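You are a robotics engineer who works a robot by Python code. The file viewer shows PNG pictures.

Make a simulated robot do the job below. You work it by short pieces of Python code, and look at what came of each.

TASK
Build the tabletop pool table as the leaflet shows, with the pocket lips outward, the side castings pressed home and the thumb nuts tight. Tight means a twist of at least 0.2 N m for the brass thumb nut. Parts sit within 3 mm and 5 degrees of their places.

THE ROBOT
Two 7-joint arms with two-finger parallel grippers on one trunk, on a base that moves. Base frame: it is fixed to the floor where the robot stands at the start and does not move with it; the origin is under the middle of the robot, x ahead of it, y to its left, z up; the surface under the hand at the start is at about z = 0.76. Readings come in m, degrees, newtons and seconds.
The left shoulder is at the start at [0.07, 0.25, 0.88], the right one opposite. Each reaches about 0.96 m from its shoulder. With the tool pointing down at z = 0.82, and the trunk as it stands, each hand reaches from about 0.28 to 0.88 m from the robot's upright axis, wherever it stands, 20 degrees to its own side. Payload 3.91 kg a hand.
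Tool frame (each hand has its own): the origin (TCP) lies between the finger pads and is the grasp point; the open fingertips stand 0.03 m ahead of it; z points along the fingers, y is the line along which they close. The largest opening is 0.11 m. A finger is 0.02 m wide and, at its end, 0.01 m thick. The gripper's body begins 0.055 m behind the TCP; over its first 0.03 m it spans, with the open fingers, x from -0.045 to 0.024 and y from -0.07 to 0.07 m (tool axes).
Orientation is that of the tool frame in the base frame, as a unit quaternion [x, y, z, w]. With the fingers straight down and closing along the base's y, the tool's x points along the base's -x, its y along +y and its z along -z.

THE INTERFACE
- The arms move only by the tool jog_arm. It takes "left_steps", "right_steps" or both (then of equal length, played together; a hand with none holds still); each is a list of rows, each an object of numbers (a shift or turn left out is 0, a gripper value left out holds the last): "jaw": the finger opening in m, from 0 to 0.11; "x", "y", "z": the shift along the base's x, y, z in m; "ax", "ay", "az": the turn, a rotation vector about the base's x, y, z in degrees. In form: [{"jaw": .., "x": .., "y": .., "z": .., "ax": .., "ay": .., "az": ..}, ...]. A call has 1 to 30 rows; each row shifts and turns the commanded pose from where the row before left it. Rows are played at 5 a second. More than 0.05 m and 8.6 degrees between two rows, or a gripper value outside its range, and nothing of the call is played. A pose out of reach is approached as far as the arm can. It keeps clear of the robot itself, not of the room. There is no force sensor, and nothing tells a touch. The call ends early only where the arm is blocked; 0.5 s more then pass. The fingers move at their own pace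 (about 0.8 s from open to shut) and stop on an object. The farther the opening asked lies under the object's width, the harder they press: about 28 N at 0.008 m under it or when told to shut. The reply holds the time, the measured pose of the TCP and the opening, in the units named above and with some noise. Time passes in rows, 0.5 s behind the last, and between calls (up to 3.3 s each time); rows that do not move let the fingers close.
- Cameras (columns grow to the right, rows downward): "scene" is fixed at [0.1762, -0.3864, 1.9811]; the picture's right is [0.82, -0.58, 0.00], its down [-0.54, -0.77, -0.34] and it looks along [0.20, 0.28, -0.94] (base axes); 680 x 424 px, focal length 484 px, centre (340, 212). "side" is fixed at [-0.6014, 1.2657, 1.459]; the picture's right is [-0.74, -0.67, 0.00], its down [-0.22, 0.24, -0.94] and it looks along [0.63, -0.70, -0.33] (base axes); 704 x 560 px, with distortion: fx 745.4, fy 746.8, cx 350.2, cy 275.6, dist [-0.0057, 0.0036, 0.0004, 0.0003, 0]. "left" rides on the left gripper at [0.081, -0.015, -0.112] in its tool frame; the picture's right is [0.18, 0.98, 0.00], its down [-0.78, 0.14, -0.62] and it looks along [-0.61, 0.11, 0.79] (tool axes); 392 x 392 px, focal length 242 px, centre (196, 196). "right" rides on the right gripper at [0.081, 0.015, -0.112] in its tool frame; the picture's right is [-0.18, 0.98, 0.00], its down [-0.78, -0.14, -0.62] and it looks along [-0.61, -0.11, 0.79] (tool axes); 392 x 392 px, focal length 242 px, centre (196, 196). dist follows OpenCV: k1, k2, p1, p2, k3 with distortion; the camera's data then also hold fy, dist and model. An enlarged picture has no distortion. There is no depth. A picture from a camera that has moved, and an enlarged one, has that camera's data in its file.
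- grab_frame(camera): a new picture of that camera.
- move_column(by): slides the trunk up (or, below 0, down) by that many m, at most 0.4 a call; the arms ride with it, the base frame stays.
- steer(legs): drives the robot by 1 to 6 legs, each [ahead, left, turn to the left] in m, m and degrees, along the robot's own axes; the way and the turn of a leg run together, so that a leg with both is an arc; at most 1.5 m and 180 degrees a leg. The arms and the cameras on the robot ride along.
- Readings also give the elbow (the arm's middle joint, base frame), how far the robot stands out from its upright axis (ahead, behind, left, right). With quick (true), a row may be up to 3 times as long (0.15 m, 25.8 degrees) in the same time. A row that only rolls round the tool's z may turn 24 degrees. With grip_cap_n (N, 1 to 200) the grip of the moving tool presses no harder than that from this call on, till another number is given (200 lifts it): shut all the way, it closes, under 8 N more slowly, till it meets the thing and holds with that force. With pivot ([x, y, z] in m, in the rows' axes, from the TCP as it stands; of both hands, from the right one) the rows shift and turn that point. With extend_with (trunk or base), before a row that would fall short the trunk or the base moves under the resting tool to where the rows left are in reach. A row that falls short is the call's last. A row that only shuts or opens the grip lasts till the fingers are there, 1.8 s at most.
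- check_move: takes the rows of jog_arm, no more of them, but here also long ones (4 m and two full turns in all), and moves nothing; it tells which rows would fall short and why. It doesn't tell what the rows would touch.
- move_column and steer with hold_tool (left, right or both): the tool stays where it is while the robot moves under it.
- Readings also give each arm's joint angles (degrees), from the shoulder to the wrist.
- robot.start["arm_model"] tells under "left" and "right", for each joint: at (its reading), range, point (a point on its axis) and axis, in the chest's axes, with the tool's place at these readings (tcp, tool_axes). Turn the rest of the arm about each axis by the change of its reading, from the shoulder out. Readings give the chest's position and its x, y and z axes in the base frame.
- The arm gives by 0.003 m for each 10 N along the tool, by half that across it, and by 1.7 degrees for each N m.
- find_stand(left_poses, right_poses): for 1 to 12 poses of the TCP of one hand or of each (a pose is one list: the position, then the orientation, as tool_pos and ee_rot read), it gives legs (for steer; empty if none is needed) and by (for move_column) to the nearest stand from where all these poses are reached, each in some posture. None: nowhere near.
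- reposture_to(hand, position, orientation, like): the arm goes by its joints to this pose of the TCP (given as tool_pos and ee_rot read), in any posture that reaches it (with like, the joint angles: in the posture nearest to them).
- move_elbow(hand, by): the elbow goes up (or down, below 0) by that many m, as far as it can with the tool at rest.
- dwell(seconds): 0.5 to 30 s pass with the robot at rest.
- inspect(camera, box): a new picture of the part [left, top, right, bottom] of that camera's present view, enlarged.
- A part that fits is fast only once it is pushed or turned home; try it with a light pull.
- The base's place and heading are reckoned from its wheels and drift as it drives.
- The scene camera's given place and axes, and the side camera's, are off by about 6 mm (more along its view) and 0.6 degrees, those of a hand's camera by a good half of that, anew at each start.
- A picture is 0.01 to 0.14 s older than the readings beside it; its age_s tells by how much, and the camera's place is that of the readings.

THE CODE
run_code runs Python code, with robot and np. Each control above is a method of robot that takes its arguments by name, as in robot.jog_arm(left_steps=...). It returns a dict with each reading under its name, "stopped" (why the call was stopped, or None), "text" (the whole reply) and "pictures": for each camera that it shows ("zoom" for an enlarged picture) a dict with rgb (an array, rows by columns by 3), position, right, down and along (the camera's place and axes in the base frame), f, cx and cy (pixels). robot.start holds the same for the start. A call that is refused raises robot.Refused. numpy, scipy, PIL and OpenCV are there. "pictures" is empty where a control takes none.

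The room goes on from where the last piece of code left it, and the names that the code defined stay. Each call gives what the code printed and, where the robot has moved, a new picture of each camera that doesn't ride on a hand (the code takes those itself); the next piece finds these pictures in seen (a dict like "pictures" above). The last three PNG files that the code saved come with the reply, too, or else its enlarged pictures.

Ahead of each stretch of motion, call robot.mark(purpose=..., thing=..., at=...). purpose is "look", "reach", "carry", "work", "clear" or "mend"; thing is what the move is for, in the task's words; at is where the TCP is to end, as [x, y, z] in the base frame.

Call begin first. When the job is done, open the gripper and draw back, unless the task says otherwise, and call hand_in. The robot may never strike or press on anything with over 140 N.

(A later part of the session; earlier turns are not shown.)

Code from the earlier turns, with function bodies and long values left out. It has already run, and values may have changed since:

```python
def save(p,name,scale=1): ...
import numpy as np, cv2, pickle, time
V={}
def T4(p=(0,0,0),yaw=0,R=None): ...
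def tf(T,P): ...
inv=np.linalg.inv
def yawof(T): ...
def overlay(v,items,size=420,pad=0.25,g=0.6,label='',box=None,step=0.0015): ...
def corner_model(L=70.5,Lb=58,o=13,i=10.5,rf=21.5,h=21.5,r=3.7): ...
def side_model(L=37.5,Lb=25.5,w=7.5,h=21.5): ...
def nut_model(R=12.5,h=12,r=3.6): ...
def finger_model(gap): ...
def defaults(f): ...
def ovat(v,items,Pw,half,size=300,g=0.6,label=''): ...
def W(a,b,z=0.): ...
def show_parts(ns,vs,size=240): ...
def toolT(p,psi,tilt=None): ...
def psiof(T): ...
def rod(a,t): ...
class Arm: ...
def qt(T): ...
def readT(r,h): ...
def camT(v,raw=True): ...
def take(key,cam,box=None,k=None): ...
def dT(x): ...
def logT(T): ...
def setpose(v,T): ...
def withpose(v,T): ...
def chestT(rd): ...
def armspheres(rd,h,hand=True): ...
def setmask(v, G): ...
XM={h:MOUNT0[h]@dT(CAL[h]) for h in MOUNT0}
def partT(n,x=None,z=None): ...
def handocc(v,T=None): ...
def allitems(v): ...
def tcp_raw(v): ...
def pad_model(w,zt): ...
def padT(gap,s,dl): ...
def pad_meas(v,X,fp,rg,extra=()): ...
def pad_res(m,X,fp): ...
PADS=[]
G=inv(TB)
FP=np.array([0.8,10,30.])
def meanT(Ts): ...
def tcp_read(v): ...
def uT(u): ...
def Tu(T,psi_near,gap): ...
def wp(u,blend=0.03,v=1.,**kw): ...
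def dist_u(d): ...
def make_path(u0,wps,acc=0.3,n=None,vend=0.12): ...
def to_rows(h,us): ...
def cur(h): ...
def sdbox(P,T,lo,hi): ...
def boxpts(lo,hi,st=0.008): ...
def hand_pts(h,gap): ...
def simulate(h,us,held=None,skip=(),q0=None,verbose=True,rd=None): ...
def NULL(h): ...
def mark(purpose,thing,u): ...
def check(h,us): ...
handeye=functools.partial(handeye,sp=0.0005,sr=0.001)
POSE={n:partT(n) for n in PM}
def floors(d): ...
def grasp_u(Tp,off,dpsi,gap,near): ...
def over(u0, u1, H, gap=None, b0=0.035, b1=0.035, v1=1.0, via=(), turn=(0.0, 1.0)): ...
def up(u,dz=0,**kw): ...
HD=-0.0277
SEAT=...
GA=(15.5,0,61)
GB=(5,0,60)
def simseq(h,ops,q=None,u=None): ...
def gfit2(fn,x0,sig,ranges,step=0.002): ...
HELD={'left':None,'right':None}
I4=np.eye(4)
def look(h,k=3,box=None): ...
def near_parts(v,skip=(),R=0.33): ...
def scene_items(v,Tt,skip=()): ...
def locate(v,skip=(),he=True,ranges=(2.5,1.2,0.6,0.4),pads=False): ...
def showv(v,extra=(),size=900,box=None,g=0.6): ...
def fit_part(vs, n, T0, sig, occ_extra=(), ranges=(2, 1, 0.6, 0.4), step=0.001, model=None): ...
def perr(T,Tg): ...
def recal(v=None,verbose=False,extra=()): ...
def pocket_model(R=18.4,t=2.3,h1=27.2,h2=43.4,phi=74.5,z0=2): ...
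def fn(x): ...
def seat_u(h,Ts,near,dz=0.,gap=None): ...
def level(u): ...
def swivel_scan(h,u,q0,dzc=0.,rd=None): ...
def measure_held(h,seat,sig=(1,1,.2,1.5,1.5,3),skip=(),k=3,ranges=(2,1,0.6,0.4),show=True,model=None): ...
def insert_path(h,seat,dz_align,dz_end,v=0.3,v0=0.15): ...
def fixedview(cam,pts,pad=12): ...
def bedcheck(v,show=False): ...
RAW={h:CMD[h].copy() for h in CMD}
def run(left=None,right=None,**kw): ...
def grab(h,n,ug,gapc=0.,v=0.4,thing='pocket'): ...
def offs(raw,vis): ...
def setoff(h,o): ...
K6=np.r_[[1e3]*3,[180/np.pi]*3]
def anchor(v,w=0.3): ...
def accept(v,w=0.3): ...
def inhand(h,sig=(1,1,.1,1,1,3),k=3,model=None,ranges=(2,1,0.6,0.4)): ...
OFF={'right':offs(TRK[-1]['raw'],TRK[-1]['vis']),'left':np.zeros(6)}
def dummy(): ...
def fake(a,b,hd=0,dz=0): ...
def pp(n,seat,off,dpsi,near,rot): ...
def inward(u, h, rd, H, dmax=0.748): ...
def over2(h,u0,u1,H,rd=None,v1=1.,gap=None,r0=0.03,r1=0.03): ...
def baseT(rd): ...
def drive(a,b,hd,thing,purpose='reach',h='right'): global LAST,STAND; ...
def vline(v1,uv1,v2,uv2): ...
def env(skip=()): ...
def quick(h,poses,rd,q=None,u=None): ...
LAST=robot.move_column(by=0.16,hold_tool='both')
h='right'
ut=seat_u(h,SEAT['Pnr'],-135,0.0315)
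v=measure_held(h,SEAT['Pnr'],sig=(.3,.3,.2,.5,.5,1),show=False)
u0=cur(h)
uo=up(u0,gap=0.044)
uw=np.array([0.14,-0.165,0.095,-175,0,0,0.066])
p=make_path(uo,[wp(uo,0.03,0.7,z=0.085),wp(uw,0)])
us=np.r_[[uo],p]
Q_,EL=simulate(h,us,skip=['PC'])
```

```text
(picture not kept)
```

```python
rd=fake(-0.45,0.178,0,0)
L1=pp('PA','Pnm',GB,0,-92,-88)+pp('PD','Pfl',GA,-90,-90,41)+pp('PE','Pfm',GB,0,-39,39)+pp('RC','Rfl',(7,0,33),-90,0,88)+pp('RB','Rnl',(7,0,33),-90,-78,-12)
quick('left',L1,rd); print()
quick('right',pp('RE','Rfr',(7,33,33),90,-180,91)+pp('RF','Rnr',(7,22,33),90,-180,-89)[:1],rd)
drive(-0.45,0.178,0,'pocket (stand for the middle holes)',h='left'); dummy()
```

```text
PA   [132, 74, -143, 135, 89, -74, -37]{1: 5, 3: 4, 4: 9} room 1147 z28 ch24
Pnm  [116, -12, -105, 106, 111, -65, -71]{3: 4, 4: 5} room 780 z28 ch26
PD   [101, 8, -124, 49, 121, -74, -53]{} room 782 z27 ch26
Pfl  [123, 12, -131, 98, 123, -58, 19]{} room 922 z28 ch34
PE   [104, 23, -133, 50, 126, -71, -23]{} room 932 z29 ch34
Pfm  [119, -17, -130, 70, 140, -62, 63]{2: 5} room 742 z29 ch31
RC   [115, 19, -144, 81, 128, -54, 40]{2: 5, 3: 3} room 742 z36 ch31
Rfl  [131, -15, -147, 84, 160, -49, 137]{2: 7, 3: 0, 5: 2} room 742 z36 ch40
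RB   [119, 39, -138, 111, 103, -57, -19]{2: 8, 3: 0, 5: 3} room 745 z35 ch30
Rnl  [129, -3, -116, 122, 116, -50, 16]{3: 9} room 821 z36 ch16

RE   [96, 46, -112, 59, -77, 77, 12]{} room 77 z23 ch60
Rfr  [106, 55, -109, 104, -83, 82, -43]{} room 114 z24 ch41
RF   [92, 49, -111, 38, -74, 80, -11]{} room 98 z21 ch41
None stand [-0.4468  0.176  -0.8296] 0.30053544498893403 t 52.3
at 52 s; pictures: scene, side, z.png
```

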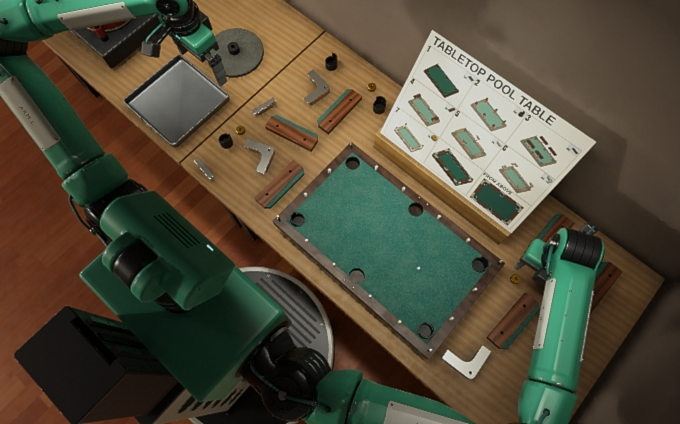

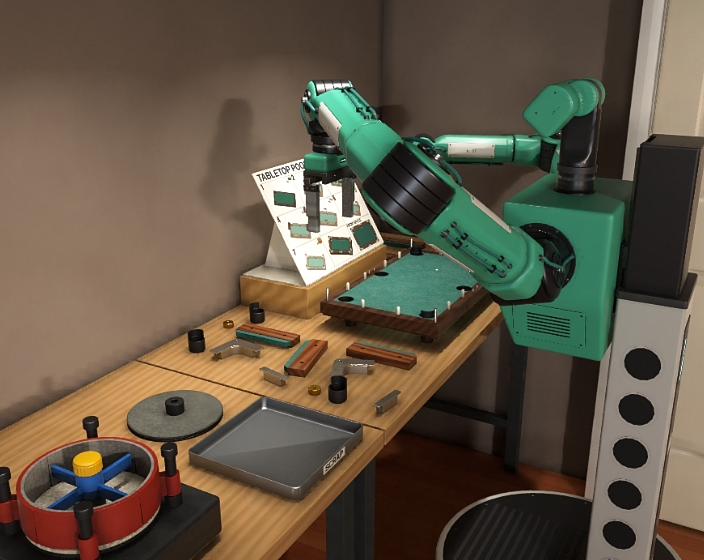

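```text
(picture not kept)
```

```python
def near_parts(v,skip=(),R=0.6):
    return [n for n in POSE if n not in skip and np.linalg.norm(POSE[n][:3,3]-v['pos'])<max(0.43,v['pos'][2]+0.3)]
for h in('right','left'):
    v=look(h); locate(v,he=False,ranges=(6,3,1.5,.7,.4)); anchor(v,1.0); print(perr(v['Tt'],G@tcp_read(v)))
h='left'; ug=grasp_u(POSE['PA'],GB,0,.048,-92); uh=up(ug,0.026)
p=make_path(cur(h),[wp(uh,0.05,z=0.07),wp(uh,0.005,0.45,dz=0.012),wp(uh,0,0.3)],vend=0.08)
Q_,EL=simulate(h,p,skip=['PA'])
mark('reach','pocket',ug); run(left=p)
v=look(h); locate(v,he=False); anchor(v,0.7)
POSE['PA'],it=fit_part([v],'PA',POSE['PA'],[.5,.5,.01,.01,.01,1.5])
save(showv(v,size=700),'a.png')
```

```text
r29 vision-cmd mm [-6.78 -6.69 -1.23] deg [-0.85  0.32  0.04] sd [0.1  0.12 0.09 0.04 0.04 0.02] {'bed': (288, 278, 0.08), 'RD': (360, 357, 0.11), 'RF': (45, 43, 0.11), 'KD': (266, 255, 0.11), 'NC': (83, 70, 0.21), 'PF': (116, 105, 0.21)}
 offset now [-5.14 -2.36 -0.31 -0.01  0.29 -0.58] used [-5.14 -2.36 -0.31 -0.01  0.29 -0.58]
mm [ 1.87  1.67 -0.05] deg [-0.06 -0.01  0.01]
l30 vision-cmd mm [ 1.71 -2.99  0.77] deg [-0.33  0.01 -0.  ] sd [0.19 0.3  0.2  0.05 0.03 0.01] {'bed': (415, 403, 0.13), 'RA': (308, 308, 0.2), 'RB': (412, 411, 0.21), 'RC': (243, 243, 0.52), 'KA': (246, 240, 0.08), 'KB': (219, 219, 0.2), 'SA': (140, 137, 0.45), 'NA': (85, 85, 0.4), 'NB': (85, 85, 0.38), 'PA': (208, 202, 0.3), 'PE': (176, 171, 0.31)}
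 offset now [-1.11 -2.89  1.02  0.2   0.01 -0.22] used [-1.11 -2.89  1.02  0.2   0.01 -0.22]
mm [0.47 0.55 0.43] deg [-0.01 -0.08  0.15]
left 16 rows; ikerr 0.0000 q_end [ 136.   76. -142.  135.   93.  -78.  -38.] margin [  6.  71.   5.   9.  35.  15. 128.] elbow [-0.289  0.808  0.28 ]
   close: []
t=56.0 left read-cmd mm [ 0.1  1.  -1.6] deg [-0.04  0.36  0.27] gap 47.8 q [122.3, 78.6, -125.8, 135.2, 91.3, -83.1, -36.9] elbow [-0.29   0.814  0.251] chest z 1.039
l31 vision-cmd mm [ 0.56  2.03 -1.36] deg [0.15 0.26 0.39] sd [0.09 0.06 0.08 0.04 0.08 0.02] {'RB': (209, 209, 0.15), 'KA': (71, 65, 0.16), 'SA': (113, 107, 0.14), 'SB': (142, 136, 0.2), 'NA': (84, 83, 0.18), 'PA': (209, 199, 0.1)}
 offset now [-0.55 -0.87 -0.34  0.26  0.19 -0.08] used [-0.72 -1.47  0.07  0.24  0.13 -0.12]
 fit PA shift [-0.07  0.    0.   -0.    0.   -0.06] sd [0.03 0.03 0.01 0.01 0.01 0.35] [(422, 403, 0.09)]
at 56 s; pictures: scene, side, a.png
```

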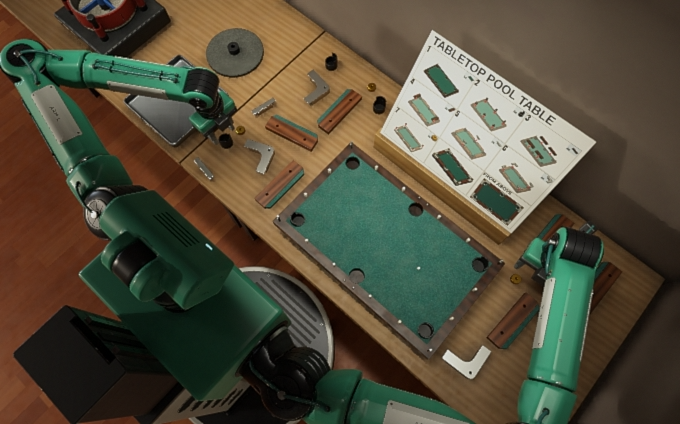

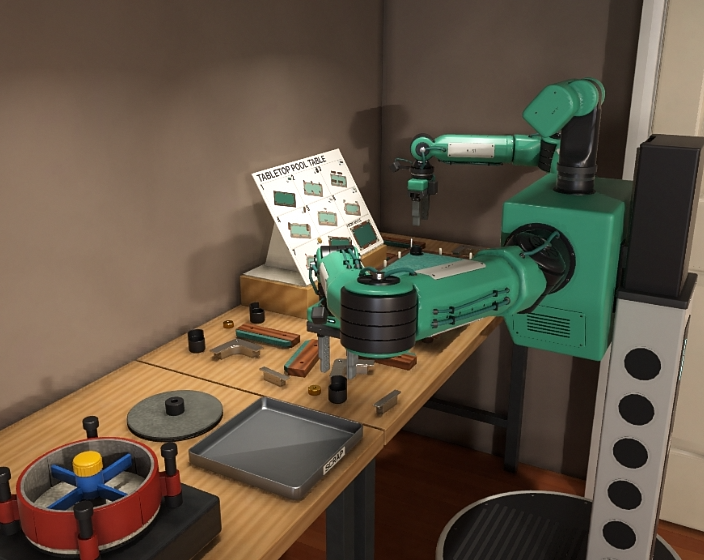

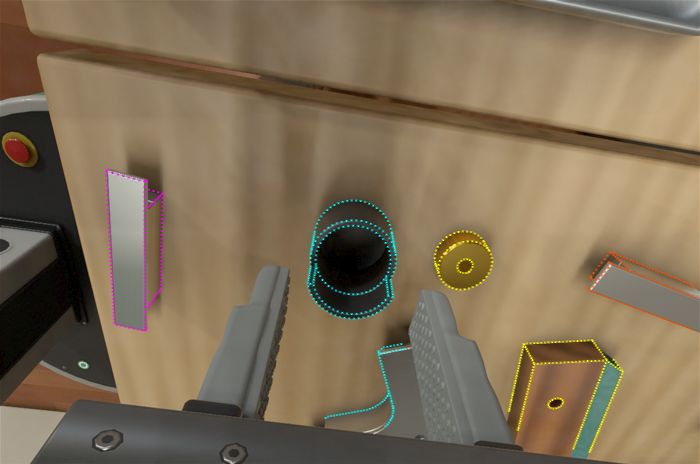

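```python
Gs=G.copy()
for k in('l31','r23','r29'): PADS.extend([(V[k]['cam'],m) for m in pad_meas(V[k],XM[V[k]['cam']],FP,0.8) if len(m['ids'])>15])
Xo={k:XM[k].copy() for k in XM}; handeye(verbose=False); G=Gs
for k in XM: print(k,perr(XM[k],Xo[k]),FP)
_loc=locate
def locate(v,skip=(),he=False,ranges=(4,2,1,0.6,0.4),pads=False): return _loc(v,skip,he,ranges)
locate(v); anchor(v,0.7)
def carry_path(h,ut,H,pre=(),v_top=1.):
    u0=cur(h); w=over2(h,u0,up(ut,0.012),H)
    if pre: w=list(pre)+w[-2:]
    w[-1]['blend']=0.005; w[-1]['v']=0.45; w[-2]['blend']=min(w[-2]['blend'],max(H-ut[2]-0.014,0.008))
    return make_path(u0,w+[wp(ut,0,0.22)],vend=0.06)
ug=grasp_u(POSE['PA'],GB,0,.048,-92); grab(h,'PA',ug,gapc=0.029); v=inhand(h)
ut=seat_u(h,SEAT['Pnm'],-180,0.0315); us=carry_path(h,ut,0.108)
Q_,EL=simulate(h,us,held=HELD[h]); dummy()
```

```text
left mm [-0.02  0.23  0.2 ] deg [ 0.03 -0.01  0.06] [ 0.842   9.7892 29.9991]
right mm [-0.14  0.05  0.19] deg [-0.   -0.01  0.01] [ 0.842   9.7892 29.9991]
l31 vision-cmd mm [ 0.51  2.22 -1.25] deg [0.21 0.16 0.4 ] sd [0.08 0.06 0.08 0.04 0.08 0.02] {'RB': (211, 211, 0.18), 'KA': (72, 66, 0.16), 'SA': (111, 107, 0.1), 'SB': (142, 136, 0.2), 'NA': (84, 83, 0.2), 'PA': (209, 199, 0.09)}
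 offset now [-0.6  -0.67 -0.23  0.16  0.19 -0.01] used [-0.63 -0.91 -0.14  0.19  0.17 -0.05]
t=58.4 left read-cmd mm [-1.5 -0.  -0.2] deg [-0.3  -0.02 -0.17] gap 34.7 q [113.9, 79.2, -121.9, 135.2, 87.0, -80.8, -36.9] elbow [-0.288  0.813  0.241] chest z 1.043
l32 vision-cmd mm [-0.63  1.22  0.67] deg [-0.24  0.08  0.09] sd [0.09 0.09 0.07 0.04 0.09 0.03] {'RB': (177, 175, 0.17), 'KA': (24, 24, 0.07), 'SA': (80, 78, 0.14), 'SB': (142, 132, 0.1), 'NA': (84, 83, 0.16)}
 fit PA shift [-0.73 -0.82  0.04 -0.55  2.04  1.32] sd [0.09 0.07 0.09 0.17 0.21 0.58] [(362, 313, 0.09)]
 offset now [-1.26  0.31  0.53  0.27  0.27 -0.29] used [-1.01 -0.18  0.26  0.24  0.23 -0.19]
 in hand mm [ 4.44 -0.07 60.63] tilt [-1.95  0.49]
left 21 rows; ikerr 0.0000 q_end [109.  -8. -97. 105. 107. -75. -72.] margin [45. 15. 25.  7. 52. 23. 99.] elbow [-0.005  0.348  0.337]
   close: ['held-table 2@0.0', 'held-bed 4@20.5']
at 58 s; pictures: scene, side, z.png
```

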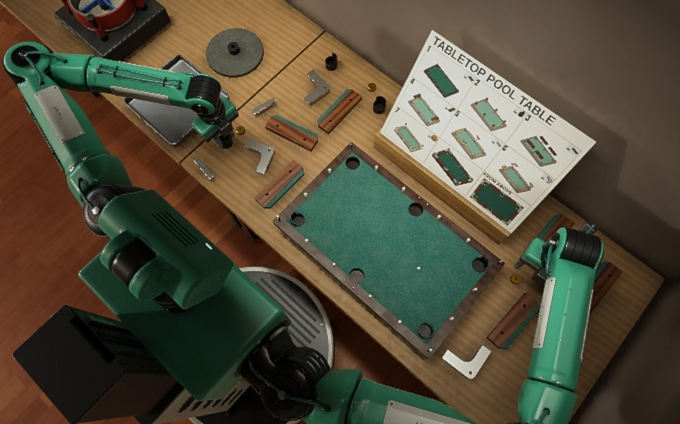

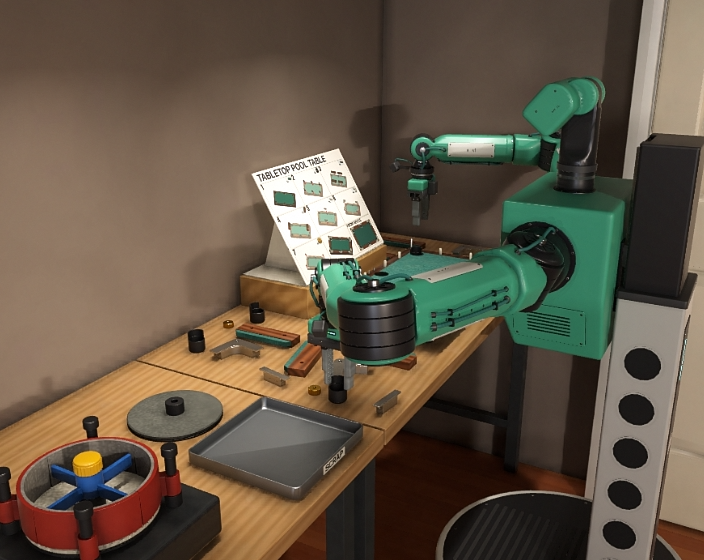

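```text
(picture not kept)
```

```python
mark('carry','pocket',up(ut,-0.0315))
if not run(left=us):
    v=measure_held(h,SEAT['Pnm']); print(offs(RAW[h],v['Tt'])*K6, OFF[h]*K6)
```

```text
t=63.7 left read-cmd mm [-0.9 -1.7  1.3] deg [ 0.19 -0.21  0.19] gap 34.7 q [109.9, -8.1, -96.7, 105.1, 108.8, -74.7, -71.8] elbow [-0.01   0.349  0.34 ] chest z 1.038
l33 vision-cmd mm [ 1.36 -0.53  1.36] deg [ 0.18 -0.12  0.65] sd [0.18 0.13 0.16 0.07 0.16 0.04] {'bed': (422, 412, 0.08)}
 fit PA shift [ 0.23  0.09  0.59  0.6  -1.63 -1.19] sd [0.11 0.08 0.13 0.16 0.18 0.48] [(361, 350, 0.08)]
 part vs seat mm [ 0.45 -0.74 33.43] deg [-0.73  2.28 -1.01]
[ 0.35   -0.7132  1.6191  0.1079  0.4122 -0.0162] [-1.0118 -0.1791  0.2599  0.2386  0.2296 -0.1897]
at 64 s; pictures: scene, side, a.png
```

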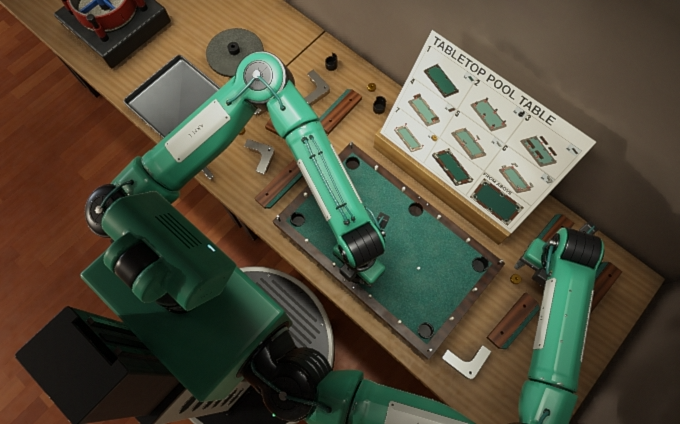

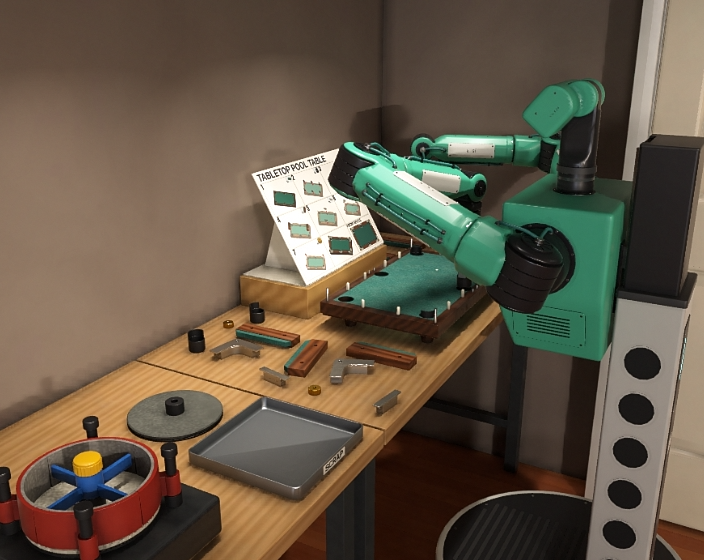

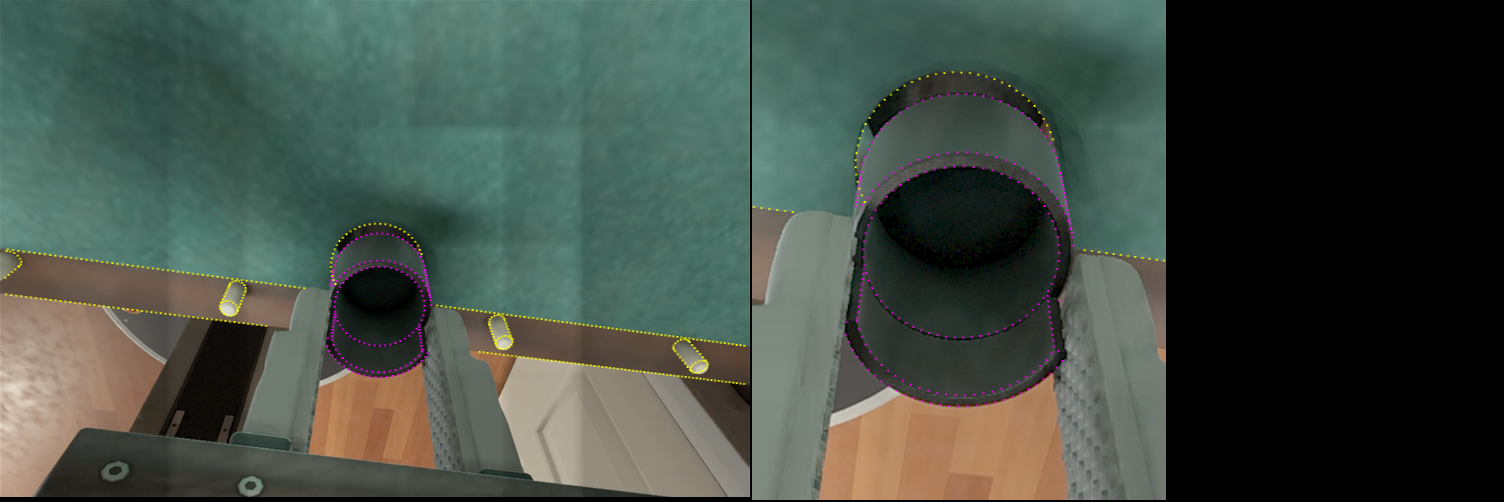

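```python
accept(v,0.8); print(np.degrees(HELD[h][1][:2,2]))
def seat_it(h,seat,dz_align,dz_end,thing,v_=0.25,sig=(.3,.3,.2,.5,.5,1),pic=True,v0=0.15):
    us=insert_path(h,seat,dz_align,dz_end,v=v_,v0=v0); mark('carry',thing,us[-1]); s=run(**{h:us})
    v=measure_held(h,seat,sig=sig,show=False); v['stop']=s
    print(' offset',(offs(RAW[h],v['Tt'])*K6).round(2)); save(overlay(v,v['pit']+[v['its'][0][1:]],size=400,pad=0.6,g=0.5),'a.png'); return v
v=seat_it(h,SEAT['Pnm'],0.030,-0.0005,'pocket')
```

```text
offset now [ 0.35 -0.71  1.62  0.11  0.41 -0.02] used [ 0.08 -0.61  1.35  0.13  0.38 -0.05]
[-0.3299 -0.1443]
t=65.3 left read-cmd mm [-0.9 -1.6 -0.5] deg [-0.21 -0.07 -0.69] gap 34.7 q [108.6, -10.0, -100.2, 106.3, 104.0, -72.5, -67.9] elbow [-0.006  0.334  0.33 ] chest z 1.038
l34 vision-cmd mm [ 0.02 -0.54 -0.17] deg [-0.38  0.17 -0.25] sd [0.11 0.1  0.18 0.08 0.15 0.06] {'bed': (390, 366, 0.08)}
 fit PA shift [ 0.71  0.23  0.53 -0.04  0.27  0.76] sd [0.16 0.14 0.13 0.25 0.26 0.49] [(277, 235, 0.07)]
 part vs seat mm [-0.44 -0.62 -0.13] deg [ 0.21 -0.52  0.38]
 offset [ 0.09 -1.15  1.17  0.3   0.13 -0.42]
at 65 s; pictures: scene, side, a.png
```

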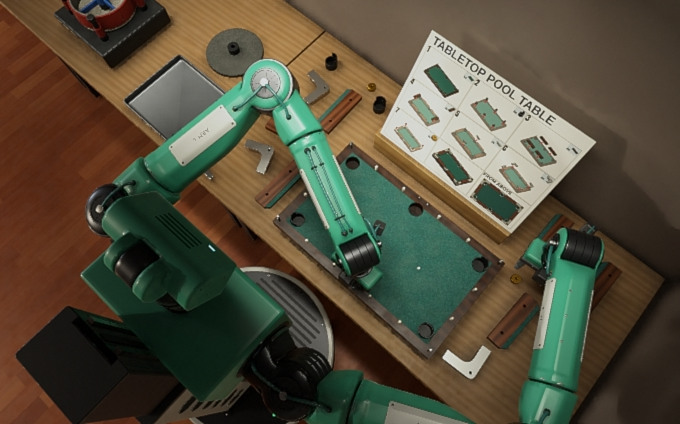

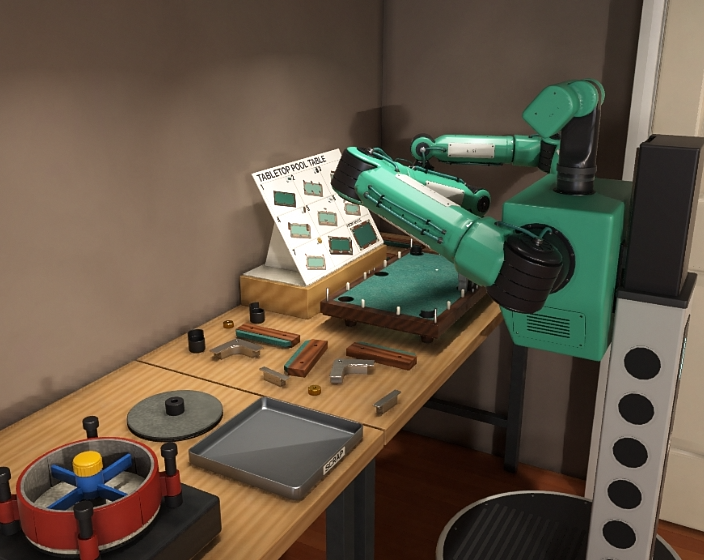

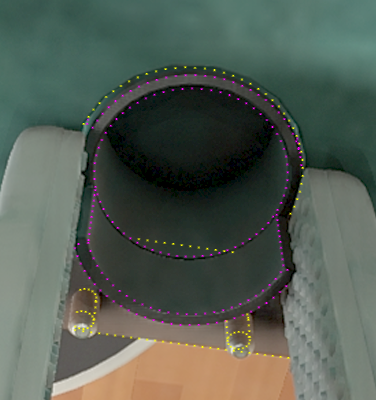

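```python
POSE['PA']=T4([*v['Tp'][:2,3],HD],yawof(v['Tp'])); HELD[h]=None; anchor(v,0.5)
u0=cur(h); uo=up(u0,gap=0.044); ug=grasp_u(POSE['PD'],GA,-90,.016,-86); uh=up(ug,0.026)
p=make_path(uo,[wp(uo,0.03,0.8,z=0.085),wp(uh,0.08,x=0.20,y=0.32,z=0.085,psi=-100),wp(uh,0.02,y=uh[1]+0.012,z=0.05),wp(uh,0.005,0.45,dz=0.010),wp(uh,0,0.3)],vend=0.08); us=np.r_[[uo],p]
Q_,EL=simulate(h,us,skip=['PA','PD']); simulate(h,np.array([uh,ug]),skip=['PD'],q0=Q_[-1]); dummy()
```

```text
offset now [ 0.09 -1.15  1.17  0.3   0.13 -0.42] used [ 0.09 -0.88  1.26  0.21  0.25 -0.24]
left 21 rows; ikerr 0.0000 q_end [  99.   11. -113.   50.  111.  -80.  -51.] margin [ 57.  13.  34.  36.  52.  34. 102.] elbow [0.017 0.48  0.266]
   close: ['finger-bed 2@0.5', 'wrist-leaflet 11@20.5', 'fore-leaflet 15@20.5', 'body-leaflet 18@20.5', 'fore-wall 36@19.5']
left 2 rows; ikerr 0.0000 q_end [  97.   11. -114.   50.  111.  -78.  -51.] margin [ 71.  34.  33.  48.  53.  35. 121.] elbow [0.019 0.478 0.253]
   close: ['wrist-leaflet 11@1.0', 'fore-leaflet 15@1.0', 'body-leaflet 18@0.0', 'fore-wall 36@1.0']
at 65 s; pictures: z.png
```

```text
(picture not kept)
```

```python
mark('clear','pocket',up(uo,z=0.085)); run(left=us[:1])
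mark('reach','pocket',ug)
if not run(left=us[1:]):
    v=look(h); locate(v); anchor(v,0.7)
    POSE['PD'],it=fit_part([v],'PD',POSE['PD'],[.5,.5,.01,.01,.01,1.5])
    save(showv(v,size=600),'a.png')
```

```text
t=65.9 left read-cmd mm [-1.7  0.   0.6] deg [-0.01 -0.15 -0.46] gap 44.6 q [108.6, -10.0, -100.2, 106.3, 104.1, -72.5, -68.0] elbow [-0.005  0.336  0.331] chest z 1.038
t=70.3 left read-cmd mm [-0.7 -3.5 -0.7] deg [-0.    0.55 -0.3 ] gap 16.1 q [99.7, 11.1, -113.4, 51.5, 110.5, -79.5, -49.2] elbow [0.013 0.483 0.271] chest z 1.039
l35 vision-cmd mm [-0.68 -0.2  -0.85] deg [ 0.2   0.55 -0.26] sd [0.18 0.13 0.17 0.11 0.14 0.03] {'RC': (107, 103, 0.03), 'NB': (83, 82, 0.18), 'PD': (185, 176, 0.08)}
 offset now [-0.59 -1.08  0.41  0.29 -0.06 -0.04] used [-0.39 -1.02  0.66  0.26  0.03 -0.1 ]
 fit PD shift [-0.01  0.01  0.    0.   -0.    1.35] sd [0.03 0.04 0.01 0.01 0.01 0.27] [(371, 355, 0.07)]
at 70 s; pictures: scene, side, a.png
```

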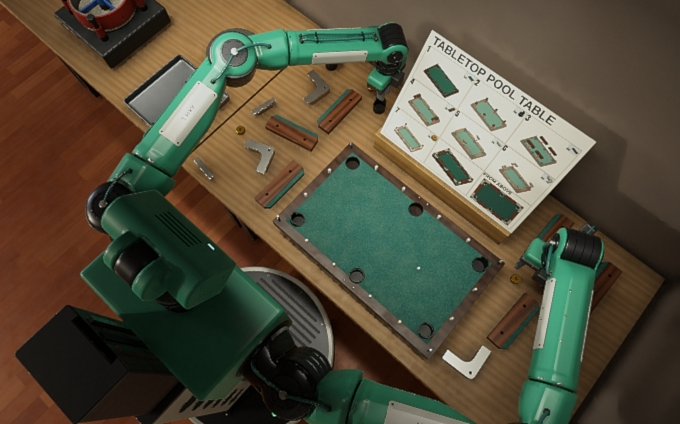

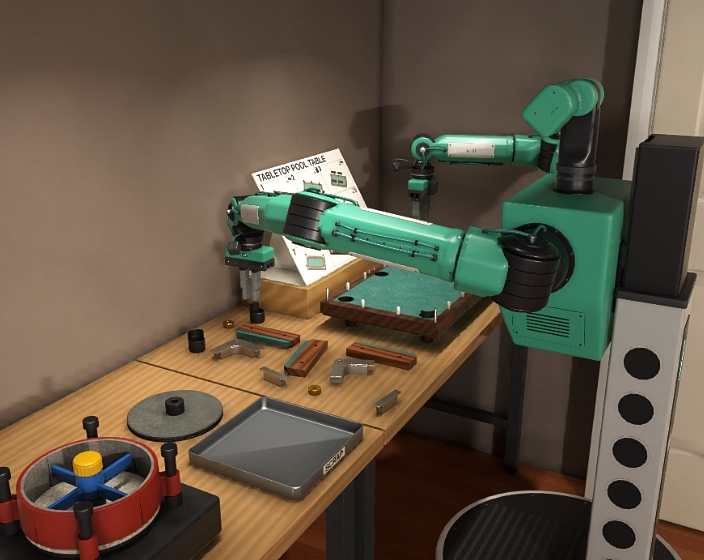

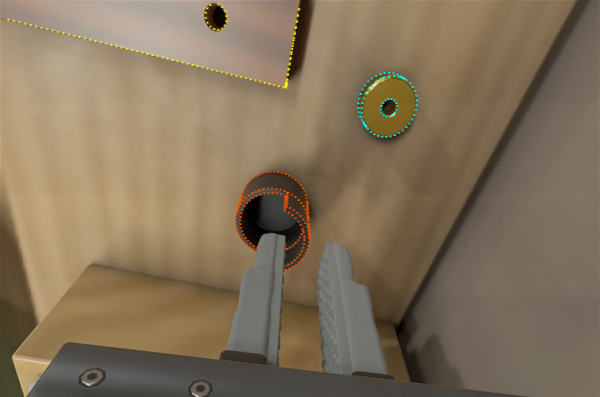

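```python
ug=grasp_u(POSE['PD'],GA,-90,.016,-86); grab(h,'PD',ug)
assert 0.003<LAST['left_finger_gap']<0.007
v=inhand(h,sig=(1,1,.1,.3,.3,2))
u0=cur(h); ut=seat_u(h,SEAT['Pfl'],-45,0.0315)
us=carry_path(h,ut,0.112,pre=[wp(u0,0.015,0.6,dz=0.025,y=u0[1]+0.004),wp(u0,0.05,x=0.25,y=0.305,z=0.112,psi=-78)])
Q_,EL=simulate(h,us,held=HELD[h]); dummy()
```

```text
t=71.9 left read-cmd mm [-1.5 -0.5 -0.6] deg [-0.21 -0.16  0.  ] gap 4.6 q [98.4, 11.0, -115.0, 51.2, 111.4, -77.1, -48.7] elbow [0.014 0.487 0.257] chest z 1.038
l36 vision-cmd mm [ 0.38  0.75 -0.61] deg [-0.2  -0.05  0.04] sd [0.18 0.14 0.34 0.17 0.21 0.05] {'RC': (98, 95, 0.02), 'NB': (83, 81, 0.15)}
 fit PD shift [ 0.79  0.89 -0.04  0.13  0.04  0.63] sd [0.05 0.08 0.09 0.13 0.13 0.31] [(299, 277, 0.06)]
 offset now [-0.01 -0.27  0.05  0.21  0.08 -0.3 ] used [-0.16 -0.57  0.3   0.23  0.06 -0.22]
 in hand mm [  0.18 -15.11  60.44] tilt [-0.18 -0.01]
left 13 rows; ikerr 0.0000 q_end [ 117.   19. -118.   98.  115.  -69.   23.] margin [ 50.  34.  29.  46.  47.  34. 123.] elbow [-0.029  0.534  0.378]
   close: ['held-table 3@0.0', 'held-bed 4@12.5', 'wrist-leaflet 13@0.0', 'fore-leaflet 17@0.0', 'body-leaflet 18@0.0', 'fore-wall 35@0.0']
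at 72 s; pictures: scene, side, z.png
```

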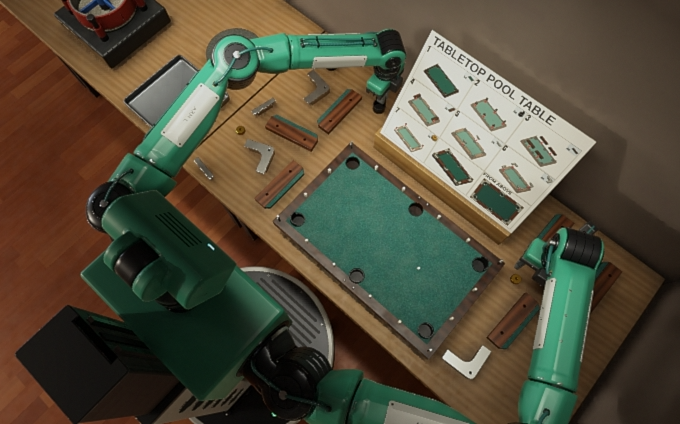

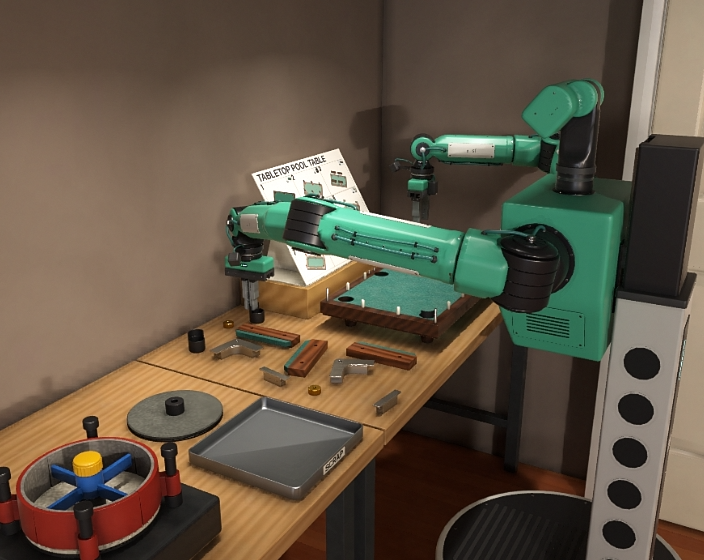

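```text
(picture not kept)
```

```python
mark('carry','pocket',up(ut,-0.0315))
if not run(left=us):
    v=measure_held(h,SEAT['Pfl'],sig=(.7,.7,.2,.6,.6,2),show=False); accept(v,0.8)
    e=v['Tp'][:3,3]-SEAT['Pfl'][:3,3]
    if np.linalg.norm(e[:2])<0.003 and v['pit'] and abs(e[2]-0.0315)<0.003:
        v=seat_it(h,SEAT['Pfl'],0.030,-0.0005,'pocket')
    else: save(showv(v,v['pit'],size=750),'a.png')
```

```text
t=75.0 left read-cmd mm [-1.1 -1.4 -0. ] deg [ 0.23 -0.03 -0.19] gap 4.5 q [117.4, 18.6, -118.1, 98.7, 114.1, -69.1, 23.6] elbow [-0.031  0.533  0.376] chest z 1.038
l37 vision-cmd mm [-0.4  -0.55 -0.12] deg [ 0.19  0.15 -0.07] sd [0.09 0.05 0.14 0.03 0.04 0.01] {'bed': (348, 337, 0.11), 'RB': (62, 60, 0.1), 'RC': (262, 255, 0.05), 'NB': (66, 65, 0.24)}
 fit PD shift [ 0.02 -0.11 -0.15 -0.03 -0.06 -0.18] sd [0.06 0.1  0.15 0.15 0.13 0.27] [(299, 278, 0.06)]
 part vs seat mm [-0.19 -0.49 31.19] deg [ 0.17 -0.14  0.01]
 offset now [-0.56 -1.12  0.18  0.3   0.12 -0.03] used [-0.48 -1.01  0.2   0.28  0.11 -0.07]
t=76.1 left read-cmd mm [-0.4 -1.5  0.7] deg [-0.18  0.24 -0.27] gap 4.5 q [114.7, 18.2, -119.2, 98.9, 111.4, -67.0, 24.7] elbow [-0.02   0.534  0.36 ] chest z 1.038
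l38 vision-cmd mm [ 0.62 -0.7   0.96] deg [-0.01  0.23 -0.05] sd [0.08 0.05 0.13 0.03 0.04 0.02] {'bed': (256, 254, 0.08), 'RB': (54, 54, 0.07), 'RC': (189, 185, 0.04), 'NB': (14, 14, 0.13)}
 fit PD shift [ 0.11  0.05 -0.1   0.12 -0.17  0.  ] sd [0.13 0.16 0.17 0.24 0.22 0.26] [(212, 194, 0.07)]
 part vs seat mm [ 0.71 -0.34  0.3 ] deg [ 0.43 -0.08 -0.01]
 offset [ 0.14 -1.72  1.16  0.52  0.06 -0.08]
at 76 s; pictures: scene, side, a.png
```

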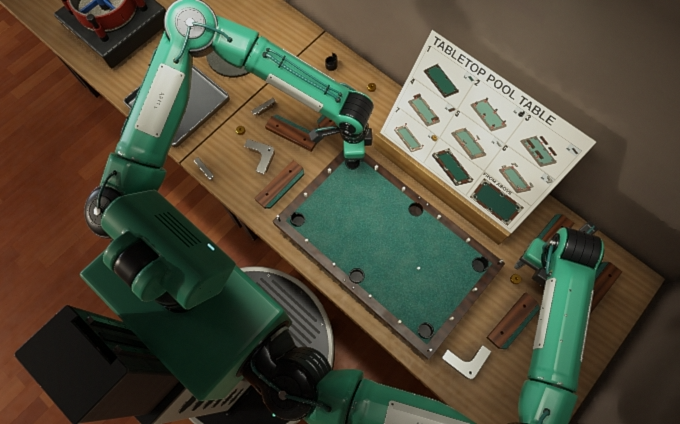

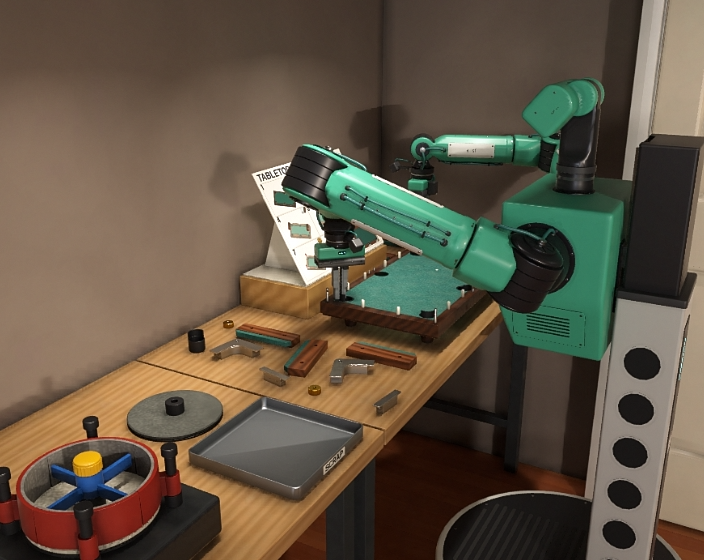

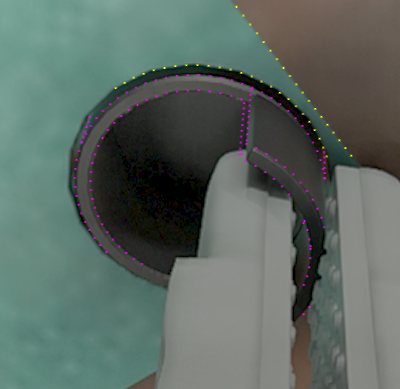

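```python
POSE['PD']=T4([*v['Tp'][:2,3],HD],yawof(v['Tp'])); HELD[h]=None; anchor(v,0.4)
def lean(u,deg):
    # lean the hand toward its camera side, about the closing axis
    u=u.copy(); d=np.radians(u[3]+180); u[4]=-np.sin(d)*deg; u[5]=np.cos(d)*deg; return u
def at_tip(u,deg):
    # the same fingertip point as the upright pose u, with the hand leaning
    w=lean(u,deg); tip=tf(uT(u),[0,0,.024]); w[:3]+=tip-tf(uT(w),[0,0,.024]); return w
u0=cur(h); uo=up(u0,gap=0.013); ug=at_tip(grasp_u(POSE['PE'],(5,0,61.2),0,.048,-39),6); uh=up(ug,0.026)
p=make_path(uo,[wp(uo,0.03,0.8,z=0.085),wp(uh,0.04,z=0.07),wp(uh,0.005,0.45,dz=0.012),wp(uh,0,0.3)],vend=0.08); us=np.r_[[uo],p]
Q_,EL=simulate(h,us,skip=['PD','PE'])
mark('clear','pocket',up(uo,z=0.085)); run(left=us[:1])
mark('reach','pocket',ug)
if not run(left=us[1:]):
    v=look(h); locate(v); anchor(v,0.7)
    POSE['PE'],it=fit_part([v],'PE',POSE['PE'],[.5,.5,.01,.01,.01,1.5])
    save(showv(v,size=600),'a.png')
```

```text
offset now [ 0.14 -1.72  1.16  0.52  0.06 -0.08] used [-0.23 -1.29  0.58  0.38  0.09 -0.07]
left 16 rows; ikerr 0.0000 q_end [ 103.   30. -119.   57.  114.  -72.  -18.] margin [ 52.  41.  27.  46.  49.  40. 148.] elbow [-0.029  0.611  0.279]
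   close: ['finger-bed 3@0.5', 'finger-stud11 3@0.5', 'body-wall 15@13.5']
t=76.7 left read-cmd mm [-0.4 -1.2  0.3] deg [-0.17  0.21 -0.15] gap 12.7 q [114.7, 18.1, -119.2, 98.7, 111.4, -67.1, 24.6] elbow [-0.021  0.534  0.362] chest z 1.038
t=80.3 left read-cmd mm [-2.4 -1.1  0.3] deg [ 0.05 -0.33 -0.11] gap 47.9 q [103.7, 31.2, -119.8, 59.0, 114.2, -71.2, -17.4] elbow [-0.034  0.618  0.283] chest z 1.038
l39 vision-cmd mm [-1.33  1.18 -0.13] deg [-0.03 -0.4  -0.01] sd [0.07 0.07 0.1  0.05 0.06 0.03] {'RC': (146, 144, 0.06), 'KB': (174, 174, 0.13), 'NB': (66, 65, 0.26), 'PE': (209, 205, 0.06)}
 offset now [-1.56 -0.11  0.45 -0.02  0.11 -0.1 ] used [-1.16 -0.46  0.49  0.1   0.11 -0.09]
 fit PE shift [ 0.05  0.   -0.   -0.    0.    0.17] sd [0.03 0.03 0.01 0.01 0.01 0.35] [(424, 421, 0.06)]
at 80 s; pictures: scene, side, a.png
```

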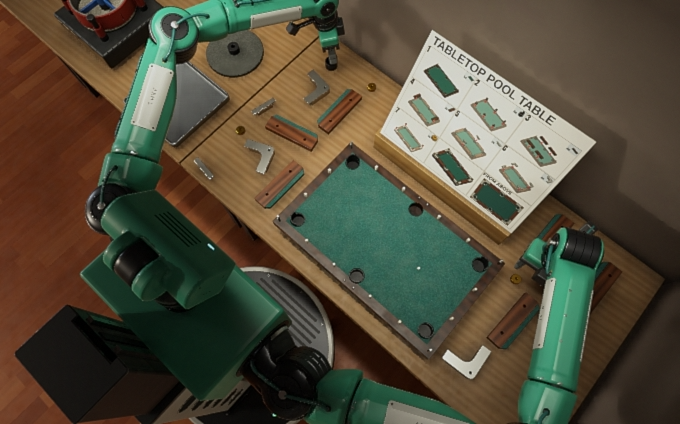

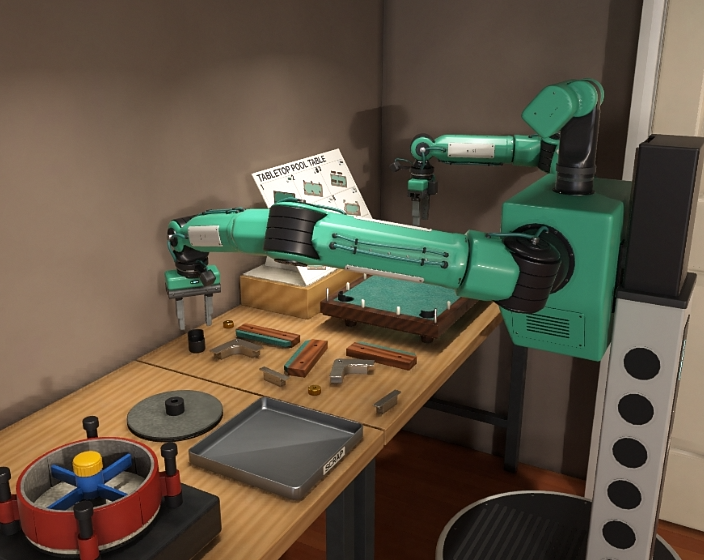

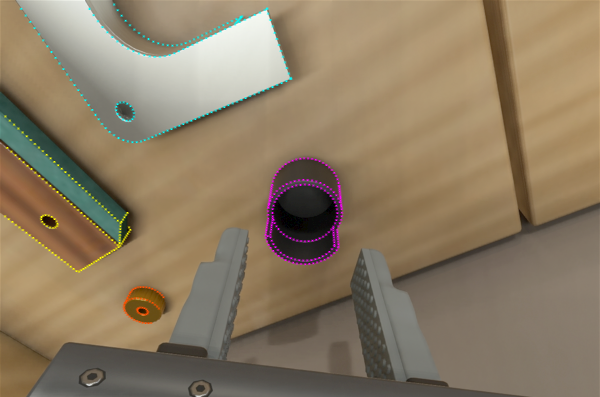

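```python
def grab(h,n,ug,gapc=0.,v=0.35,thing='pocket',**kw):
    u0=cur(h); us=make_path(u0,[wp(ug,0.01,0.45,dz=0.55*(u0[2]-ug[2])),wp(ug,0,v)],vend=0.05); us=np.r_[us,[ug,up(ug,gap=gapc)]]
    mark('reach',thing,ug); s=run(**{h:us},**kw); HELD[h]=(n,inv(uT(ug))@POSE[n]); return s
ug=at_tip(grasp_u(POSE['PE'],(5,0,61.2),0,.048,-39),6); grab(h,'PE',ug,gapc=0.029)
assert 0.033<LAST['left_finger_gap']<0.037
v=inhand(h,sig=(1,1,.1,.3,.3,2))
u0=cur(h); ut=seat_u(h,SEAT['Pfm'],0,0.0315); um=(u0+ut)/2
us=carry_path(h,ut,0.108,pre=[wp(u0,0.03,0.8,z=0.03),wp(um,0.10,x=0.19,y=0.31,z=0.112)])
Q_,EL=simulate(h,us,held=HELD[h]); dummy()
```

```text
t=82.7 left read-cmd mm [-0.8 -1.8  1.4] deg [-0.12 -0.19 -0.04] gap 34.3 q [101.2, 30.8, -119.3, 58.2, 113.1, -69.6, -17.5] elbow [-0.029  0.614  0.269] chest z 1.038
l40 vision-cmd mm [ 0.32 -0.05  0.73] deg [-0.27 -0.07  0.07] sd [0.05 0.09 0.28 0.11 0.07 0.03] {'RC': (122, 120, 0.05), 'KB': (169, 165, 0.09), 'NB': (57, 56, 0.25)}
 fit PE shift [ 0.98  0.5   0.26  0.48  0.49 -0.24] sd [0.09 0.06 0.09 0.14 0.15 0.59] [(364, 341, 0.09)]
 offset now [-0.84 -0.51  1.22  0.05  0.16 -0.37] used [-0.97 -0.49  0.93  0.07  0.14 -0.26]
 in hand mm [ 8.2   0.4  61.02] tilt [-6.47 -0.55]
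left 20 rows; ikerr 0.0000 q_end [ 117.  -11. -117.   76.  120.  -67.   75.] margin [49. 12. 26. 53. 43. 43. 97.] elbow [-0.024  0.331  0.377]
   close: ['held-table 3@0.0', 'held-bed 4@19.5', 'body-wall 15@0.0']
at 83 s; pictures: scene, side, z.png
```

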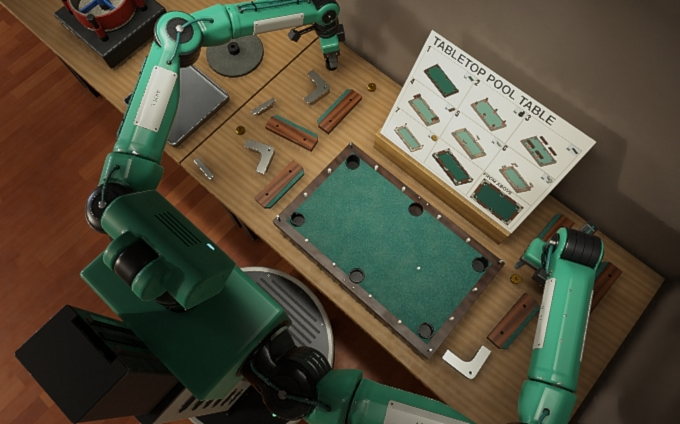

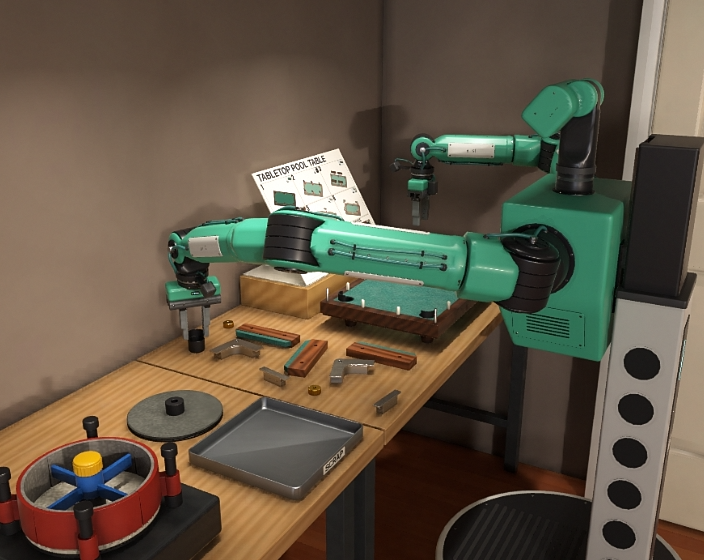

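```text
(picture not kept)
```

```python
mark('carry','pocket',up(ut,-0.0315))
if not run(left=us):
    v=measure_held(h,SEAT['Pfm'],sig=(.7,.7,.2,.6,.6,2),show=False); accept(v,0.8)
    e=v['Tp'][:3,3]-SEAT['Pfm'][:3,3]
    if np.linalg.norm(e[:2])<0.003 and abs(e[2]-0.0315)<0.003:
        v=seat_it(h,SEAT['Pfm'],0.030,-0.0005,'pocket')
    else: save(showv(v,v['pit'],size=750),'a.png')
```

```text
t=87.5 left read-cmd mm [-2.1 -3.1 -0.5] deg [-0.2   0.1  -0.28] gap 34.3 q [117.8, -11.4, -118.2, 76.0, 120.4, -65.6, 75.6] elbow [-0.026  0.327  0.384] chest z 1.040
l41 vision-cmd mm [-1.28 -1.73 -0.76] deg [-0.1   0.15 -0.89] sd [0.18 0.14 0.16 0.07 0.16 0.04] {'bed': (424, 414, 0.09)}
 fit PE shift [-0.15  0.02  0.51  0.16 -0.04 -0.44] sd [0.1  0.08 0.11 0.16 0.17 0.56] [(364, 346, 0.08)]
 part vs seat mm [-0.49 -1.54 31.23] deg [ 0.32 -0.93 -0.52]
 offset now [-2.25 -2.22  0.17  0.13 -0.74 -0.34] used [-2.   -1.88  0.32  0.12 -0.56 -0.32]
t=88.9 left read-cmd mm [-0.6 -1.3  1.1] deg [0.28 0.01 0.51] gap 34.3 q [114.8, -11.6, -119.5, 76.1, 118.6, -63.7, 76.9] elbow [-0.02   0.328  0.365] chest z 1.040
l42 vision-cmd mm [0.45 0.39 0.21] deg [ 0.22 -0.07  0.04] sd [0.12 0.11 0.19 0.08 0.16 0.06] {'bed': (405, 374, 0.09)}
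 fit PE shift [ 0.08 -0.07  0.36 -0.01 -0.41  0.3 ] sd [0.2  0.16 0.12 0.28 0.3  0.6 ] [(280, 250, 0.08)]
 part vs seat mm [0.49 0.21 0.08] deg [-0.1  -0.37  0.52]
 offset [-1.55 -1.49  0.53  0.02 -0.52 -0.11]
at 89 s; pictures: scene, side, a.png
```

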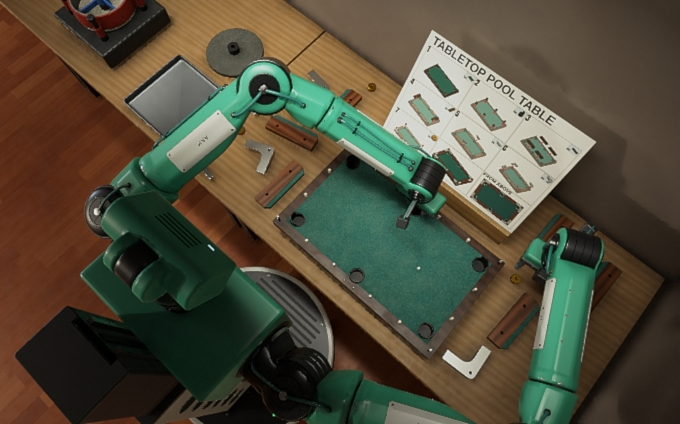

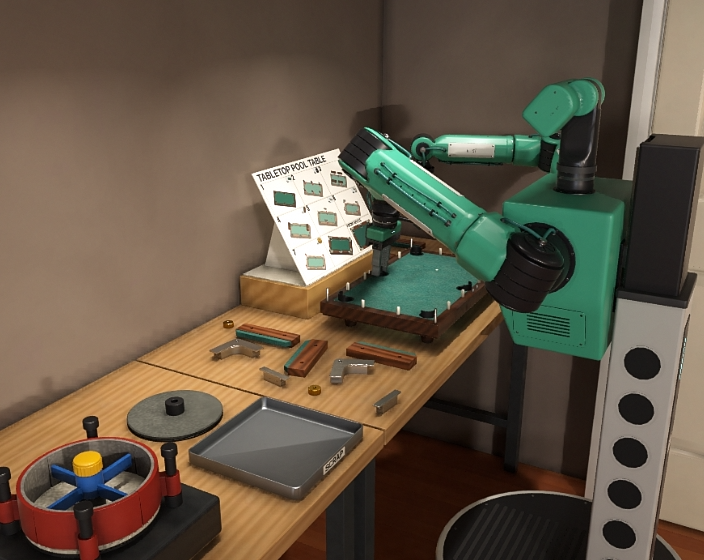

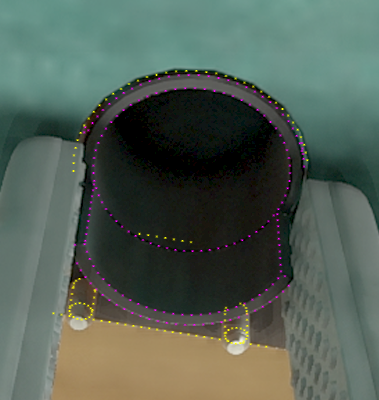

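```python
POSE['PE']=T4([*v['Tp'][:2,3],HD],yawof(v['Tp'])); HELD[h]=None; anchor(v,0.3)
def reach(h,n,ug,thing,release=None,H=0.085,hover=0.027,via=(),sig=(.5,.5,.01,.01,.01,1),dry=False,prev=None,Hh=None,rel_thing=None):
    u0=cur(h); uo=u0 if release is None else up(u0,gap=release); uh=up(ug,hover)
    w=([wp(uo,0.03,0.8,z=H)] if uo[2]<H-0.003 else [])+list(via)+[wp(uh,0.04,z=Hh or max(H-0.01,uh[2]+0.03)),wp(uh,0.005,0.45,dz=0.012),wp(uh,0,0.3)]
    p=make_path(uo,w,vend=0.08); Q_,EL=simulate(h,np.r_[[uo],p],skip=[n]+([prev] if prev else []))
    if dry: return p
    if release is not None: mark('clear',rel_thing or thing,up(uo,z=H)); run(**{h:[uo]})
    mark('reach',thing,ug)
    if run(**{h:p}): return None
    v=look(h); locate(v); anchor(v,0.7); POSE[n],it=fit_part([v],n,POSE[n],sig); save(showv(v,size=560),'a.png'); return v
GR=lambda y:(7,y,33)
ug=grasp_u(POSE['RC'],GR(-12),-90,.066,0)
p=reach(h,'RC',ug,'long rail',release=0.044,prev='PE',dry=True); dummy()
```

```text
offset now [-1.55 -1.49  0.53  0.02 -0.52 -0.11] used [-1.86 -1.76  0.38  0.09 -0.55 -0.26]
left 18 rows; ikerr 0.0000 q_end [ 109.   26. -128.   79.  115.  -66.   44.] margin [52. 12. 19. 59. 43. 43. 95.] elbow [-0.026  0.58   0.322]
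   close: ['finger-bed 2@0.5']
at 89 s; pictures: z.png
```

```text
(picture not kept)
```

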